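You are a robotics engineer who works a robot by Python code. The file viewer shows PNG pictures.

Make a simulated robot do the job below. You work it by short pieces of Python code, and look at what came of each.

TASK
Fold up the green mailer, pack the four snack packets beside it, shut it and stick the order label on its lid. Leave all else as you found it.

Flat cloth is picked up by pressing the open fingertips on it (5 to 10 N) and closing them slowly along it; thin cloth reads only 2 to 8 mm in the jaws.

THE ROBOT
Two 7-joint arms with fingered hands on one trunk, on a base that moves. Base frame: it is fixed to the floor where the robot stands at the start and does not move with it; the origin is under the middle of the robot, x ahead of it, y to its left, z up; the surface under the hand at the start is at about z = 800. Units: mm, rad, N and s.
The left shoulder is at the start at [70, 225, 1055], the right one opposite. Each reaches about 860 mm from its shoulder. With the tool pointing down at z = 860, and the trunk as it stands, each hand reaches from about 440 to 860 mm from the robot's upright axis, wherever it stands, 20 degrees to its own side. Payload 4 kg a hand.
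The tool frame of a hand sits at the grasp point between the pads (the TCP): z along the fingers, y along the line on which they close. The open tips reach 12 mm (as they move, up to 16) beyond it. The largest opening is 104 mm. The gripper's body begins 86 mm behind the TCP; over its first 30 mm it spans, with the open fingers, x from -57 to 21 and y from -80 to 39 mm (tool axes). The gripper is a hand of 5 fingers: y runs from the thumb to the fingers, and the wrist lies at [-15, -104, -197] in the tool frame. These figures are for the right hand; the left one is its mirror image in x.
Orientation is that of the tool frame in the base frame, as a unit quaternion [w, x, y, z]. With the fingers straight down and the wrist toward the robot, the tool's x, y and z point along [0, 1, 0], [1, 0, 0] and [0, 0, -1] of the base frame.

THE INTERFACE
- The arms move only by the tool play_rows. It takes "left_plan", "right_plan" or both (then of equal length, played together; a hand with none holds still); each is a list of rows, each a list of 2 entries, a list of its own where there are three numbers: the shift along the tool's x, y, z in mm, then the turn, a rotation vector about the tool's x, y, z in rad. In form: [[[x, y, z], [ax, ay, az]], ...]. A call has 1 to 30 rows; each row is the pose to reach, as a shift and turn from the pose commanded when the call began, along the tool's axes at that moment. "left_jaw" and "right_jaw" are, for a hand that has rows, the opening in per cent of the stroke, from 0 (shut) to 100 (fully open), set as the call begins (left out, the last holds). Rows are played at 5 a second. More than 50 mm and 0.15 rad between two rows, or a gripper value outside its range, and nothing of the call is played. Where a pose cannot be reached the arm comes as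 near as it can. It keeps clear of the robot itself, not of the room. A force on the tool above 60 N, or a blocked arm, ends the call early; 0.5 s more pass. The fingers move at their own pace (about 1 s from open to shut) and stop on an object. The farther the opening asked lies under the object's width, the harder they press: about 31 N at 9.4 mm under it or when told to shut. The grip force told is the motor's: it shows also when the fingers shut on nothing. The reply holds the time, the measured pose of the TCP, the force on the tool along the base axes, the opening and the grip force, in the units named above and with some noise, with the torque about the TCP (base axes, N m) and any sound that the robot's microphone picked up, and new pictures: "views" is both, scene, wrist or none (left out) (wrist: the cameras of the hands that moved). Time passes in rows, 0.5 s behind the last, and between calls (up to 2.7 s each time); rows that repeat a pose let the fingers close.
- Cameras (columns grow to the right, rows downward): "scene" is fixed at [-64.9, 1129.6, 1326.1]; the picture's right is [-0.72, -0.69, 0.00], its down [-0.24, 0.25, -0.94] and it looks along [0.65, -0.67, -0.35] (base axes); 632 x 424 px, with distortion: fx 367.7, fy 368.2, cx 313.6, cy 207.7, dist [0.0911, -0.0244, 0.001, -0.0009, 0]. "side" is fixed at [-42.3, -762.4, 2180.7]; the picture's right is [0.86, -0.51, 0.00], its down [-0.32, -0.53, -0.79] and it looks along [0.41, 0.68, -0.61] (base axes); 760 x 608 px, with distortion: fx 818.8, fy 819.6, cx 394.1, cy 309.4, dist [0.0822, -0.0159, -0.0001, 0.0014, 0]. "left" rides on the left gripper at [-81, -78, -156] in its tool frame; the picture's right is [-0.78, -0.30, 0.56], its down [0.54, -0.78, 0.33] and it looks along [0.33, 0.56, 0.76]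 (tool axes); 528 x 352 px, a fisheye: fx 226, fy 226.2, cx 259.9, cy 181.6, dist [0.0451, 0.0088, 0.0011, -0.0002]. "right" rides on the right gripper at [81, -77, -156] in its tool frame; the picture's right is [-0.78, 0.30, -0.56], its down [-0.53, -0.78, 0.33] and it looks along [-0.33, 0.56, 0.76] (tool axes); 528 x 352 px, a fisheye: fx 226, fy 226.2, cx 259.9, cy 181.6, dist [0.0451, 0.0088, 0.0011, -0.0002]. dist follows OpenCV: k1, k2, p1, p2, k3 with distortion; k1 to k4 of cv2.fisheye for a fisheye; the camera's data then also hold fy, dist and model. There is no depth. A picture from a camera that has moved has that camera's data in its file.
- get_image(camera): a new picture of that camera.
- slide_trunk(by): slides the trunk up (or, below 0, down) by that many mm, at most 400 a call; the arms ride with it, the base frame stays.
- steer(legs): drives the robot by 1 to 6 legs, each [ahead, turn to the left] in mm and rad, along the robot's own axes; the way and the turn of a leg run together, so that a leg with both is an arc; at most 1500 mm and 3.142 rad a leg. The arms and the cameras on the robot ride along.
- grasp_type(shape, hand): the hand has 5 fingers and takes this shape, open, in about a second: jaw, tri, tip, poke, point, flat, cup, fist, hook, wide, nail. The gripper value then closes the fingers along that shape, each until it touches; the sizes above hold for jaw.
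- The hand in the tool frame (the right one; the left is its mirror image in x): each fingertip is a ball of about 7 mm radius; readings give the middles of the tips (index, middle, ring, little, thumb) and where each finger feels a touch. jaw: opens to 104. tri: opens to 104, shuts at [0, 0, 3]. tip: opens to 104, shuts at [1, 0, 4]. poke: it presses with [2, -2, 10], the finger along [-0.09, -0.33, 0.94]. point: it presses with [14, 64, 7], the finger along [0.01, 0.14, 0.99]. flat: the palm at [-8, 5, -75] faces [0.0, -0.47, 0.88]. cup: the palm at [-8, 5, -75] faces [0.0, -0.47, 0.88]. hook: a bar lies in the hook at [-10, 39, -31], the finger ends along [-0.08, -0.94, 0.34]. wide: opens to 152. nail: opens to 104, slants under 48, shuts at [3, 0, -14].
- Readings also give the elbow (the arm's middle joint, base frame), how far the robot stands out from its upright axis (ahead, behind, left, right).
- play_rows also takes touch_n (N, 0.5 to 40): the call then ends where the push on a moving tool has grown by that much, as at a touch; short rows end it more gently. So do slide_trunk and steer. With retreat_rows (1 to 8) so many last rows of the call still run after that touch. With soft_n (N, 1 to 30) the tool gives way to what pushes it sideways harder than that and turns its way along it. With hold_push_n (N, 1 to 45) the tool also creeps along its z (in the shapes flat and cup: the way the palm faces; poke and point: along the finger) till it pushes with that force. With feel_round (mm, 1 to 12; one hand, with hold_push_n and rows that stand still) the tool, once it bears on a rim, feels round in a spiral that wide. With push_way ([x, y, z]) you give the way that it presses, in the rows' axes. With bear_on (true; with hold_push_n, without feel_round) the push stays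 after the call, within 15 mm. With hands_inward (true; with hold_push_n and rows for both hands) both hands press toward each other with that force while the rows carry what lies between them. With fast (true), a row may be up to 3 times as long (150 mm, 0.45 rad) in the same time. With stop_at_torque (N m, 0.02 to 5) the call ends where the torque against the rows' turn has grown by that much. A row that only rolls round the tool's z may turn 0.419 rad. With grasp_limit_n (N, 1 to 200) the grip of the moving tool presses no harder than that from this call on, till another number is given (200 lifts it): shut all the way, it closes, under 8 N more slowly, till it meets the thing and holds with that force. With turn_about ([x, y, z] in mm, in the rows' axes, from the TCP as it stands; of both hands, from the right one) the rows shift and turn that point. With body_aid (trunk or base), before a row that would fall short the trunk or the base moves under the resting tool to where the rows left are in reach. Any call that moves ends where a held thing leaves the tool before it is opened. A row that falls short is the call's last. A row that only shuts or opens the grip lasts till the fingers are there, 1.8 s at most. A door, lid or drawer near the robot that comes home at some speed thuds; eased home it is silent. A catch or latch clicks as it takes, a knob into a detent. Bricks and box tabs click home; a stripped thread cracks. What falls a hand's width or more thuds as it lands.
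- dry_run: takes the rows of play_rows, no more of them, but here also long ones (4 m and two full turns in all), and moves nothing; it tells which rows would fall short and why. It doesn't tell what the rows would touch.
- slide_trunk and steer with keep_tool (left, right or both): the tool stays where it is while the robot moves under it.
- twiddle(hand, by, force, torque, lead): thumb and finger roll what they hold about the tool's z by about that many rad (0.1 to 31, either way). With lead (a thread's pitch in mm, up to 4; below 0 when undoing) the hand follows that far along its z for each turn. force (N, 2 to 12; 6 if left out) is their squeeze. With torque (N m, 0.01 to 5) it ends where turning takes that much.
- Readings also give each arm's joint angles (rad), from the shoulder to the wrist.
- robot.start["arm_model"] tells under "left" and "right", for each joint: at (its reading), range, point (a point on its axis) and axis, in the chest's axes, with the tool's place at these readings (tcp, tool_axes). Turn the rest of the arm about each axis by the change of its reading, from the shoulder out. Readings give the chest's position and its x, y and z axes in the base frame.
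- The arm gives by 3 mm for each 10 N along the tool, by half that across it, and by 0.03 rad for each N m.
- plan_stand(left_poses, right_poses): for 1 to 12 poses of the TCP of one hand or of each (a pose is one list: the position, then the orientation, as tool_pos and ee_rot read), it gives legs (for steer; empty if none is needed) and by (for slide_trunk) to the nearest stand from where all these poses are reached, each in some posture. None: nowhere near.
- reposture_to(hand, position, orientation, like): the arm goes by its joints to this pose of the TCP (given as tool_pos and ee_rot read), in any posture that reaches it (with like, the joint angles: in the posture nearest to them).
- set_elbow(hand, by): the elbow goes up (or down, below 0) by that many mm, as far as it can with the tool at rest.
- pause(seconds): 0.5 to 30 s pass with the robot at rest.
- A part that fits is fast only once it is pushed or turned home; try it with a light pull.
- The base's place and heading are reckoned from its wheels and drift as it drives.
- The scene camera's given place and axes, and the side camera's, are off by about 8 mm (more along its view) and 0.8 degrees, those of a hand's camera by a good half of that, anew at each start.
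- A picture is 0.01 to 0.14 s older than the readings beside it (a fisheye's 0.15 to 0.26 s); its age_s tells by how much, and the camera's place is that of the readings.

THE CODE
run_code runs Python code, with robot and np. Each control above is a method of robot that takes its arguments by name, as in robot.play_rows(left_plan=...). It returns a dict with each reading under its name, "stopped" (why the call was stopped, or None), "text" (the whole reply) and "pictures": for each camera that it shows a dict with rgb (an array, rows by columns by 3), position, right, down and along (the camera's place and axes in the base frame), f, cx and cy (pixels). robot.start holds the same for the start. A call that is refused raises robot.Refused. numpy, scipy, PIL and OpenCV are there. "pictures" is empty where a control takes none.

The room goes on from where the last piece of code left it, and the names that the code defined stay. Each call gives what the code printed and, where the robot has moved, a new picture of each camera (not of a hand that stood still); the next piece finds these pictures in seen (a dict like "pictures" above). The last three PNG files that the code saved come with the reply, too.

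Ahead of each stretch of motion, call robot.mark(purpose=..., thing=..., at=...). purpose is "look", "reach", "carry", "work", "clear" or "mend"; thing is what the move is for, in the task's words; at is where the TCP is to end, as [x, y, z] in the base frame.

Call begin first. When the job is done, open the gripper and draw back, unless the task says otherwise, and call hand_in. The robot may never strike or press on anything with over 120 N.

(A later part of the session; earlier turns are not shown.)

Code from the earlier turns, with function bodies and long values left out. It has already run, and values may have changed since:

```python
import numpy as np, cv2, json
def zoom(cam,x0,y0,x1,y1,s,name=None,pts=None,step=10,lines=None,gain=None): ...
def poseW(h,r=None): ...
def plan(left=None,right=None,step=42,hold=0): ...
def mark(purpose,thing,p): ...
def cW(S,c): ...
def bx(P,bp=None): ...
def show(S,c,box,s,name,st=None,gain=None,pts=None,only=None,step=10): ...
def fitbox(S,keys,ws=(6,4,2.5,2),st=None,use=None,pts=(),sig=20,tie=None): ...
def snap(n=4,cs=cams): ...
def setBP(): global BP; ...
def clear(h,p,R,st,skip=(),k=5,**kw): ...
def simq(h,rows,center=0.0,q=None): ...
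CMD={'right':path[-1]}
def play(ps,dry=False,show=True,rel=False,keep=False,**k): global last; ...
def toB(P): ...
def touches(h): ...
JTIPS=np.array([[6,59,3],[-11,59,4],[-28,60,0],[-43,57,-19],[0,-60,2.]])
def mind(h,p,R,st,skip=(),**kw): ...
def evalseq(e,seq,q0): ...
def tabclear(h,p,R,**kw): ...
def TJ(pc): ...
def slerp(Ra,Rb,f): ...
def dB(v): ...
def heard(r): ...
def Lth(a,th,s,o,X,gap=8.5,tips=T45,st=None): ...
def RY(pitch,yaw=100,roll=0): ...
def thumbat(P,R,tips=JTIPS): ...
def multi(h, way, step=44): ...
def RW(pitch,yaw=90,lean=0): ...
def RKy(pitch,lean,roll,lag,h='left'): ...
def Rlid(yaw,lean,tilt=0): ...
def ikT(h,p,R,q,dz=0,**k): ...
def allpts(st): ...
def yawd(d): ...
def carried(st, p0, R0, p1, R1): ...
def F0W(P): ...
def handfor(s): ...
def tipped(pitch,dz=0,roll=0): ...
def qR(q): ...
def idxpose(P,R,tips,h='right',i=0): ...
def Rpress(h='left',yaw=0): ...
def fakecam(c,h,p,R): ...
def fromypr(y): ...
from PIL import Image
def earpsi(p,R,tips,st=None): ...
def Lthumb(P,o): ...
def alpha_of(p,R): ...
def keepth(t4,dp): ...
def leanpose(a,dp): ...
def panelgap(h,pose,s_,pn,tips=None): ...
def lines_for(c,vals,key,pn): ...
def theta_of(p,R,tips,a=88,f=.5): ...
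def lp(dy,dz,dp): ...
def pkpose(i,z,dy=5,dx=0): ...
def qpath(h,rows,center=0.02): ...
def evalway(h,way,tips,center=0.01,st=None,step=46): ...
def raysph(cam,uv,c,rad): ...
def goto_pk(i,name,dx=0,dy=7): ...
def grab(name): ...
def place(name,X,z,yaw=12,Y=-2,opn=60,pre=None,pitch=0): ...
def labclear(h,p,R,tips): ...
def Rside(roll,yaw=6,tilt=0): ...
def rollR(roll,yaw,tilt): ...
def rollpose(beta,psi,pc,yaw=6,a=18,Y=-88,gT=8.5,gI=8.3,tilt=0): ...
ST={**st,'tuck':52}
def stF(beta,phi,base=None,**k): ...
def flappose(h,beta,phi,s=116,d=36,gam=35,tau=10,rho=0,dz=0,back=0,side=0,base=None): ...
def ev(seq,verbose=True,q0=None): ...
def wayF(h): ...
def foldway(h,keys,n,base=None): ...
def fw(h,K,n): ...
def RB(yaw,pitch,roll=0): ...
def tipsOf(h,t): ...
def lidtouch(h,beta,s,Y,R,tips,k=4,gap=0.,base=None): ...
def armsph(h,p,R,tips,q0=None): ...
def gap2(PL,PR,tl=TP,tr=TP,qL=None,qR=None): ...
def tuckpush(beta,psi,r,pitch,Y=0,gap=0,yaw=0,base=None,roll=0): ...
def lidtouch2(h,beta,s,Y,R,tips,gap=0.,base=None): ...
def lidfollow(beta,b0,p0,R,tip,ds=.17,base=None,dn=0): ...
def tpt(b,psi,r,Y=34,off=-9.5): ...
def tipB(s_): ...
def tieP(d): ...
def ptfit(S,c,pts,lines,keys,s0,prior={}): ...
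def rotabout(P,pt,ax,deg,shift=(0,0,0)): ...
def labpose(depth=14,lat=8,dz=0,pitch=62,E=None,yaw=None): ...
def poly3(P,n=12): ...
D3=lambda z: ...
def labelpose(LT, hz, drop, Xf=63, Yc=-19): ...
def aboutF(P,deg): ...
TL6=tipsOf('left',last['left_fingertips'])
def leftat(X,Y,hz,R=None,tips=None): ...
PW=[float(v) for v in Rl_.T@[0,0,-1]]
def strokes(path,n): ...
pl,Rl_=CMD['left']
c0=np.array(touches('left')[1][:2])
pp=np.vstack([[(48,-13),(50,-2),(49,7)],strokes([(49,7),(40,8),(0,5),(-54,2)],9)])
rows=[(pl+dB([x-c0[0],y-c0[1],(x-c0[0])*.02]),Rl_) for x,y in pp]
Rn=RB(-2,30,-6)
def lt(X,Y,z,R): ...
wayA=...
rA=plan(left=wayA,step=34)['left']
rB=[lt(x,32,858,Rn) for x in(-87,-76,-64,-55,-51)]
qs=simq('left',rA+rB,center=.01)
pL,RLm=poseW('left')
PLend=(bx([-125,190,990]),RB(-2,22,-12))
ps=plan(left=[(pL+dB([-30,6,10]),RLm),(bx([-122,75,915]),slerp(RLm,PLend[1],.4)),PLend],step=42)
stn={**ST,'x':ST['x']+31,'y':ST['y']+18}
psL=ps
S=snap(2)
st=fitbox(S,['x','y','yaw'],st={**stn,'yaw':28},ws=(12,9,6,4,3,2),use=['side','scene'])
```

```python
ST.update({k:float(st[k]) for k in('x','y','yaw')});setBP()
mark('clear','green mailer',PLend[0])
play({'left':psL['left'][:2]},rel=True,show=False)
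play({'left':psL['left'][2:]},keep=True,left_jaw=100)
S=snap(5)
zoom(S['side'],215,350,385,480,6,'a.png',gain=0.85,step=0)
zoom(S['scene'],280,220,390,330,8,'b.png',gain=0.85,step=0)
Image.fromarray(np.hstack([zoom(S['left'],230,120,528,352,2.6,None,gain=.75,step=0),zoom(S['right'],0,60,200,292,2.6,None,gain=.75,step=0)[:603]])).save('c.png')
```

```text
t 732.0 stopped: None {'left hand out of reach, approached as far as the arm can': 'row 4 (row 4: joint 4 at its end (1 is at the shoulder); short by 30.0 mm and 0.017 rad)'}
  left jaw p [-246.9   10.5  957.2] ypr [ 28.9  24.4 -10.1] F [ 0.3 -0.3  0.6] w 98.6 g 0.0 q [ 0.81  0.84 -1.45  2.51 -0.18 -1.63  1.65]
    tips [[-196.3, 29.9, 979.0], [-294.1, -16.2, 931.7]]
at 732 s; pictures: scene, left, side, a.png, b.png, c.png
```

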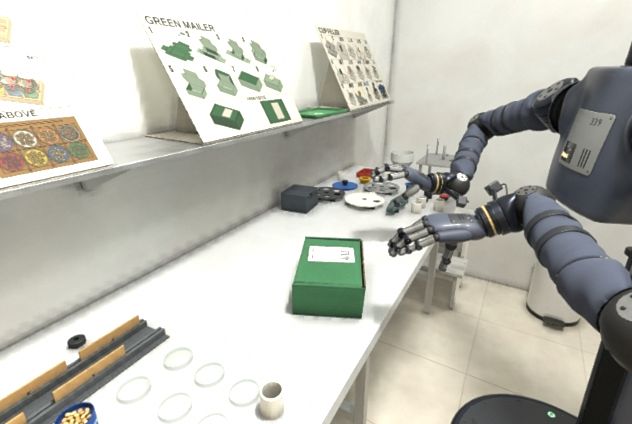

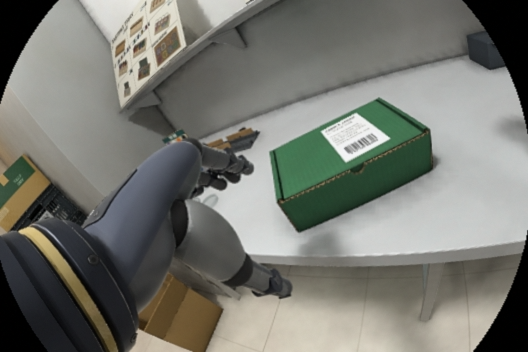

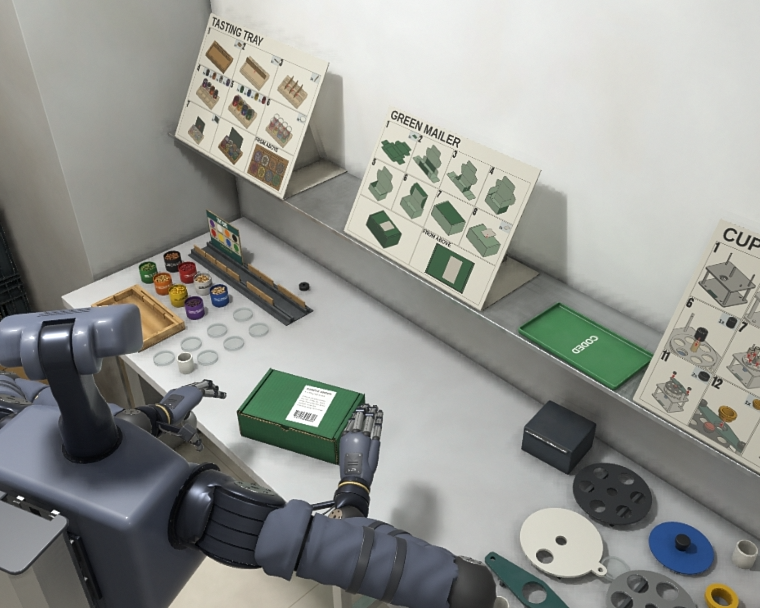

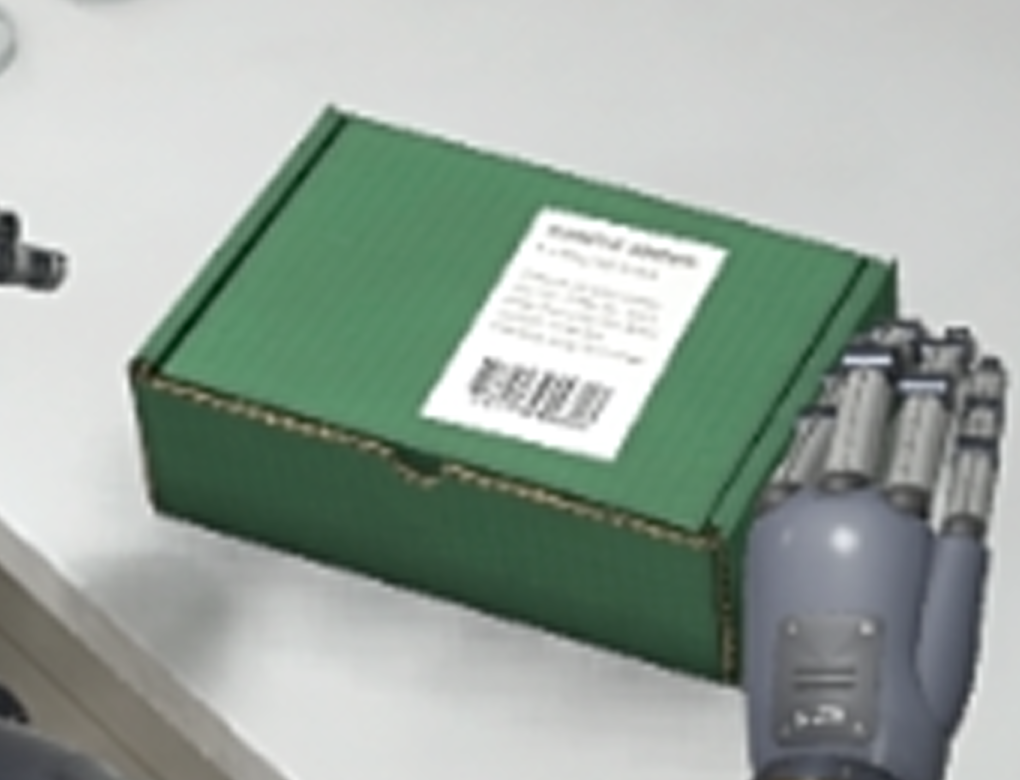

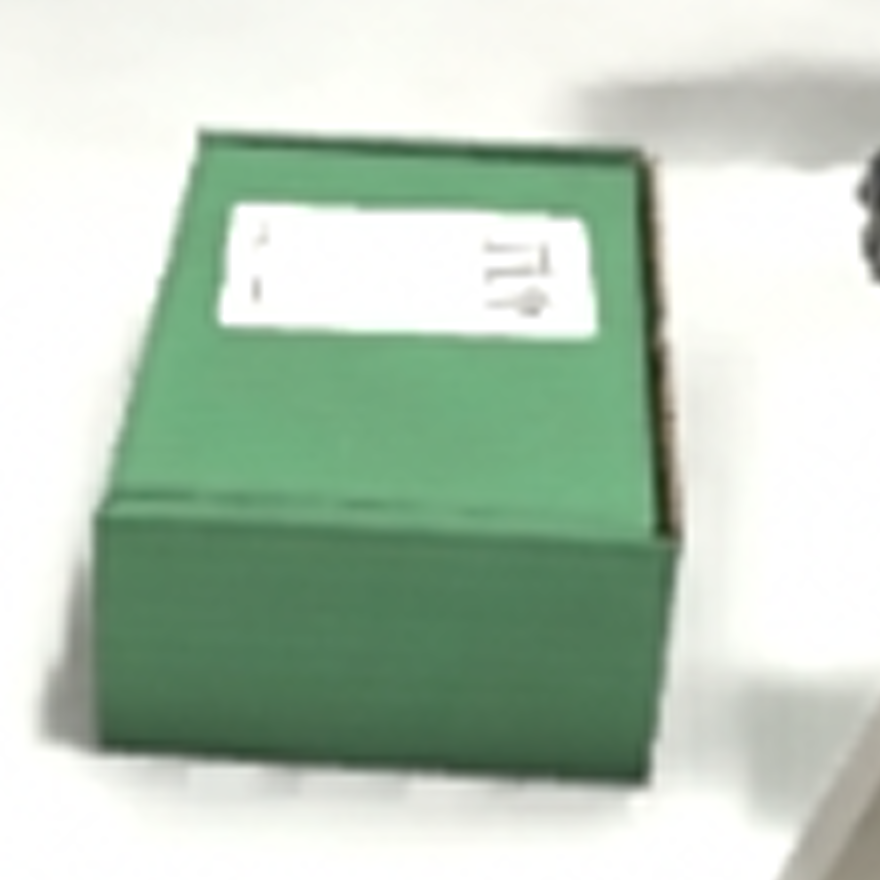

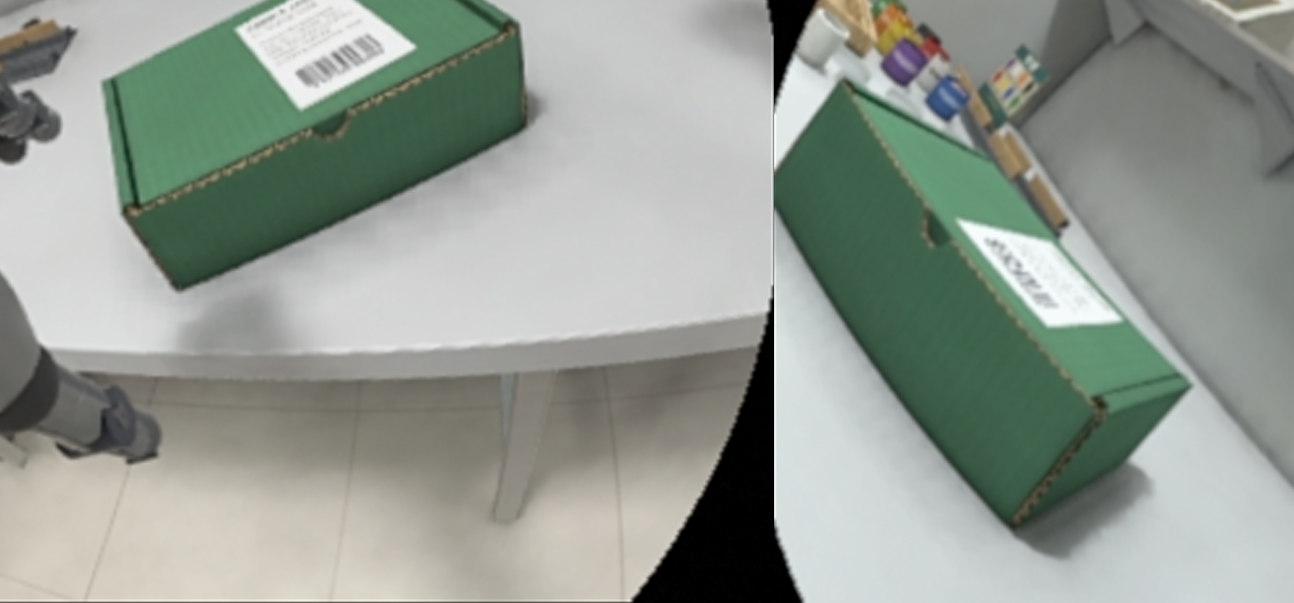

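```python
S0=S
last=robot.pause(seconds=8)
S=snap(5)
for c,box in (('side',(230,360,345,465)),('scene',(288,232,370,320))):
    x0,y0,x1,y1=box;d=np.abs(S[c]['rgb'].astype(float)-S0[c]['rgb'].astype(float))[y0:y1,x0:x1].mean(2);print(c,'max change',d.max().round(1))
for h in('left','right'): print(h,last[h+'_width'],mind(h,*poseW(h),ST),last[h+'_contact_force'])
a=robot.start['pictures']['side']['rgb'];b=S['side']['rgb'].astype(np.uint8)
Image.fromarray(np.hstack([a,b])).save('a.png')
a=robot.start['pictures']['scene']['rgb'];b=S['scene']['rgb'].astype(np.uint8)
Image.fromarray(np.hstack([a,b])).save('b.png')
```

```text
side max change 25.7
scene max change 4.3
left 103.9 (np.float64(98.10126702006119), 'tip1/outL') [0.2, 0.2, -0.7]
right 97.8 (np.float64(138.04847616282436), 'thtip/outR') [-0.6, -0.5, 0.0]
at 740 s; pictures: scene, left, side, a.png, b.png
```

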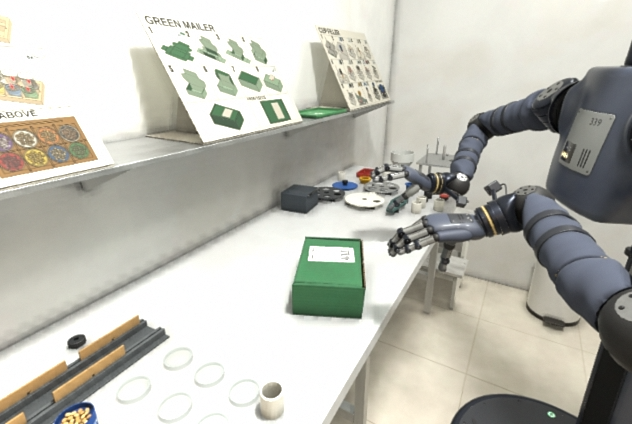

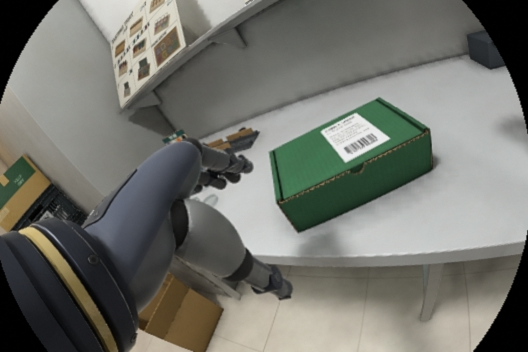

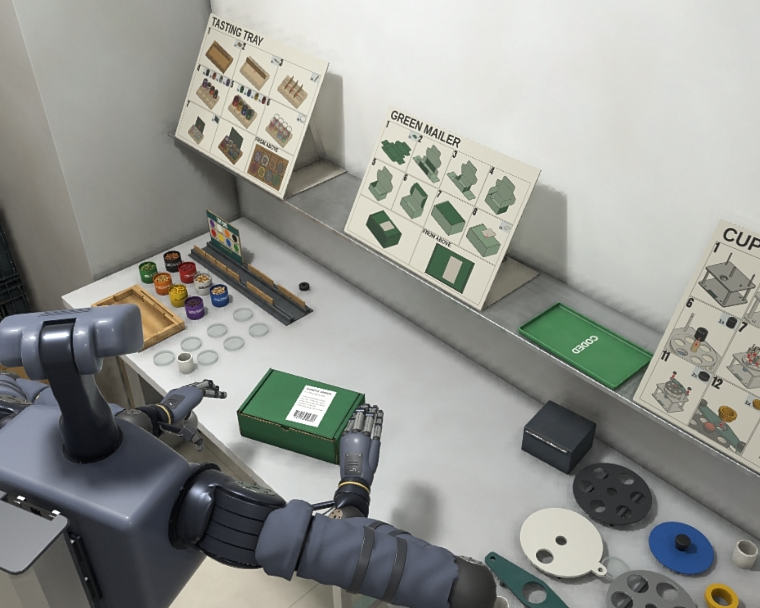

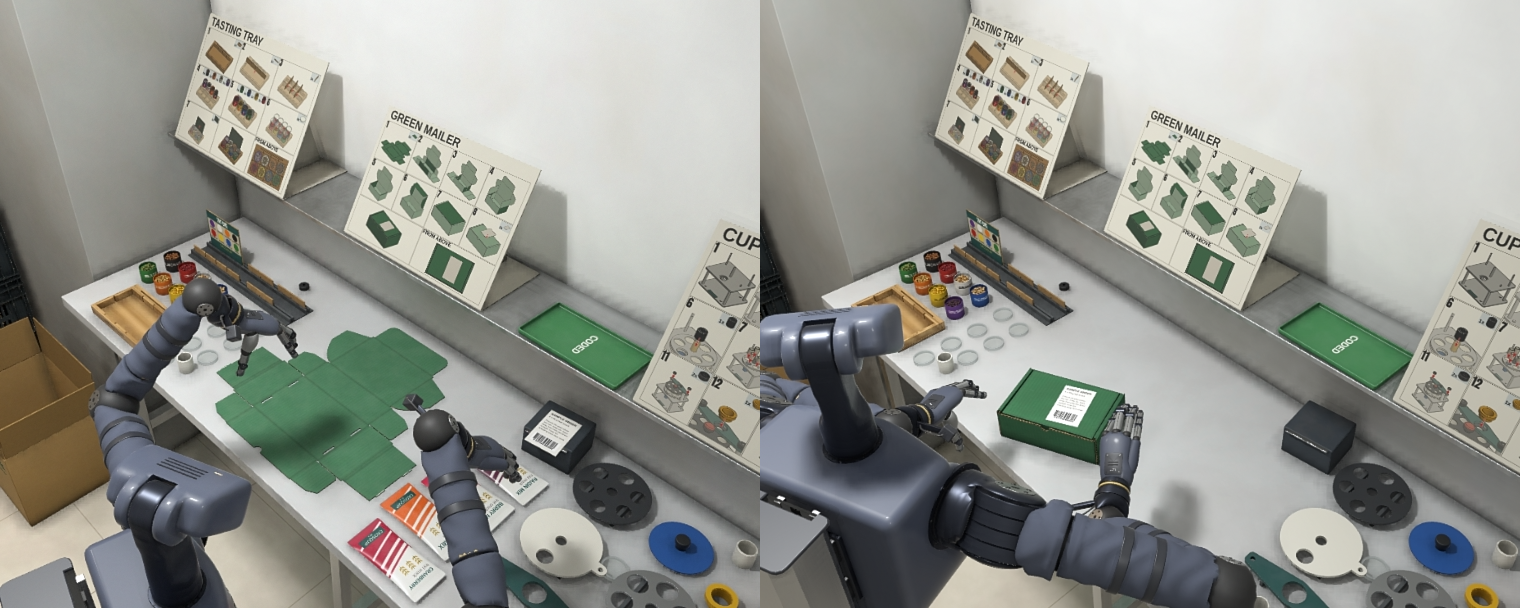

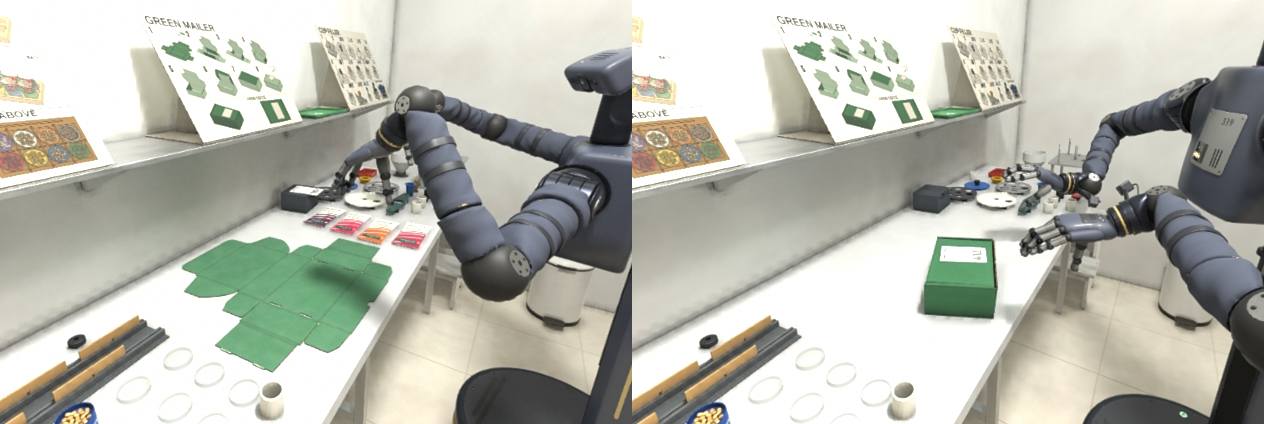

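```python
d=np.abs(S['side']['rgb'].astype(float)-S0['side']['rgb'].astype(float)).mean(2)
x0,y0,x1,y1=200,350,390,480
im=cv2.resize(np.clip(d[y0:y1,x0:x1]*10,0,255).astype(np.uint8),None,fx=4,fy=4,interpolation=cv2.INTER_NEAREST)
ref=cv2.resize(S['side']['rgb'][y0:y1,x0:x1].astype(np.uint8),None,fx=4,fy=4,interpolation=cv2.INTER_CUBIC)
Image.fromarray(np.hstack([ref,np.dstack([im]*3)])).save('a.png')
d2=np.abs(S['right']['rgb'].astype(float)-S0['right']['rgb'].astype(float)).mean(2);print(d2[90:270,0:160].max())
```

```text
89.0
at 740 s; pictures: a.png
```

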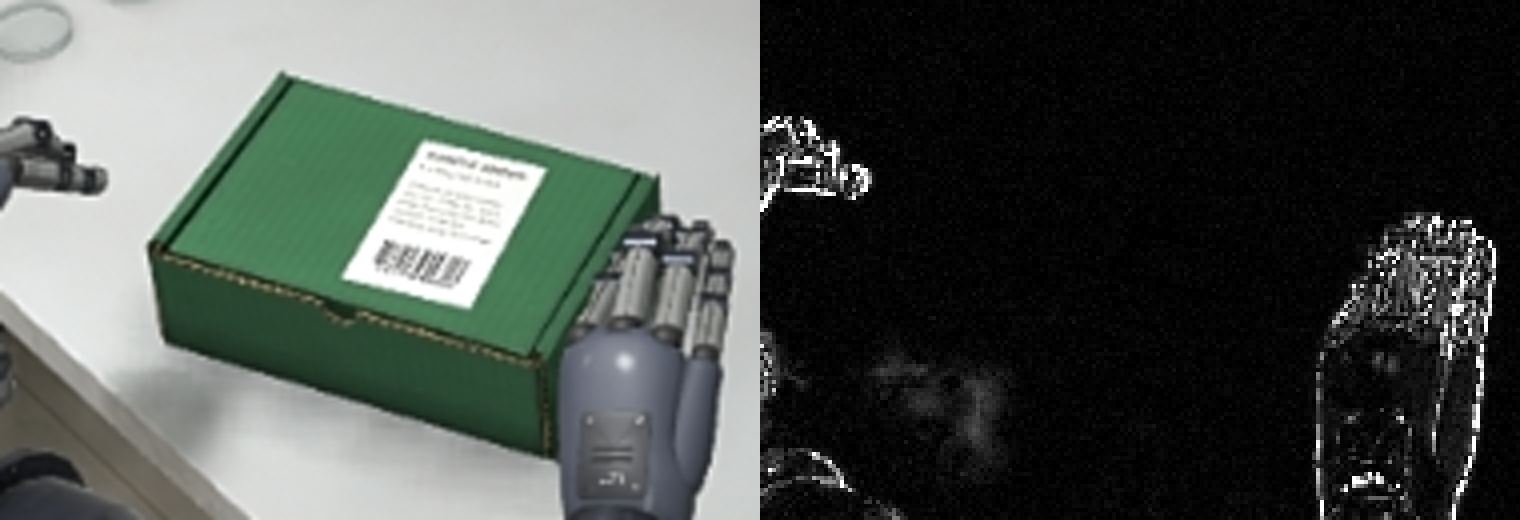

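Request:
hand_in()

```text
Handed in.
```

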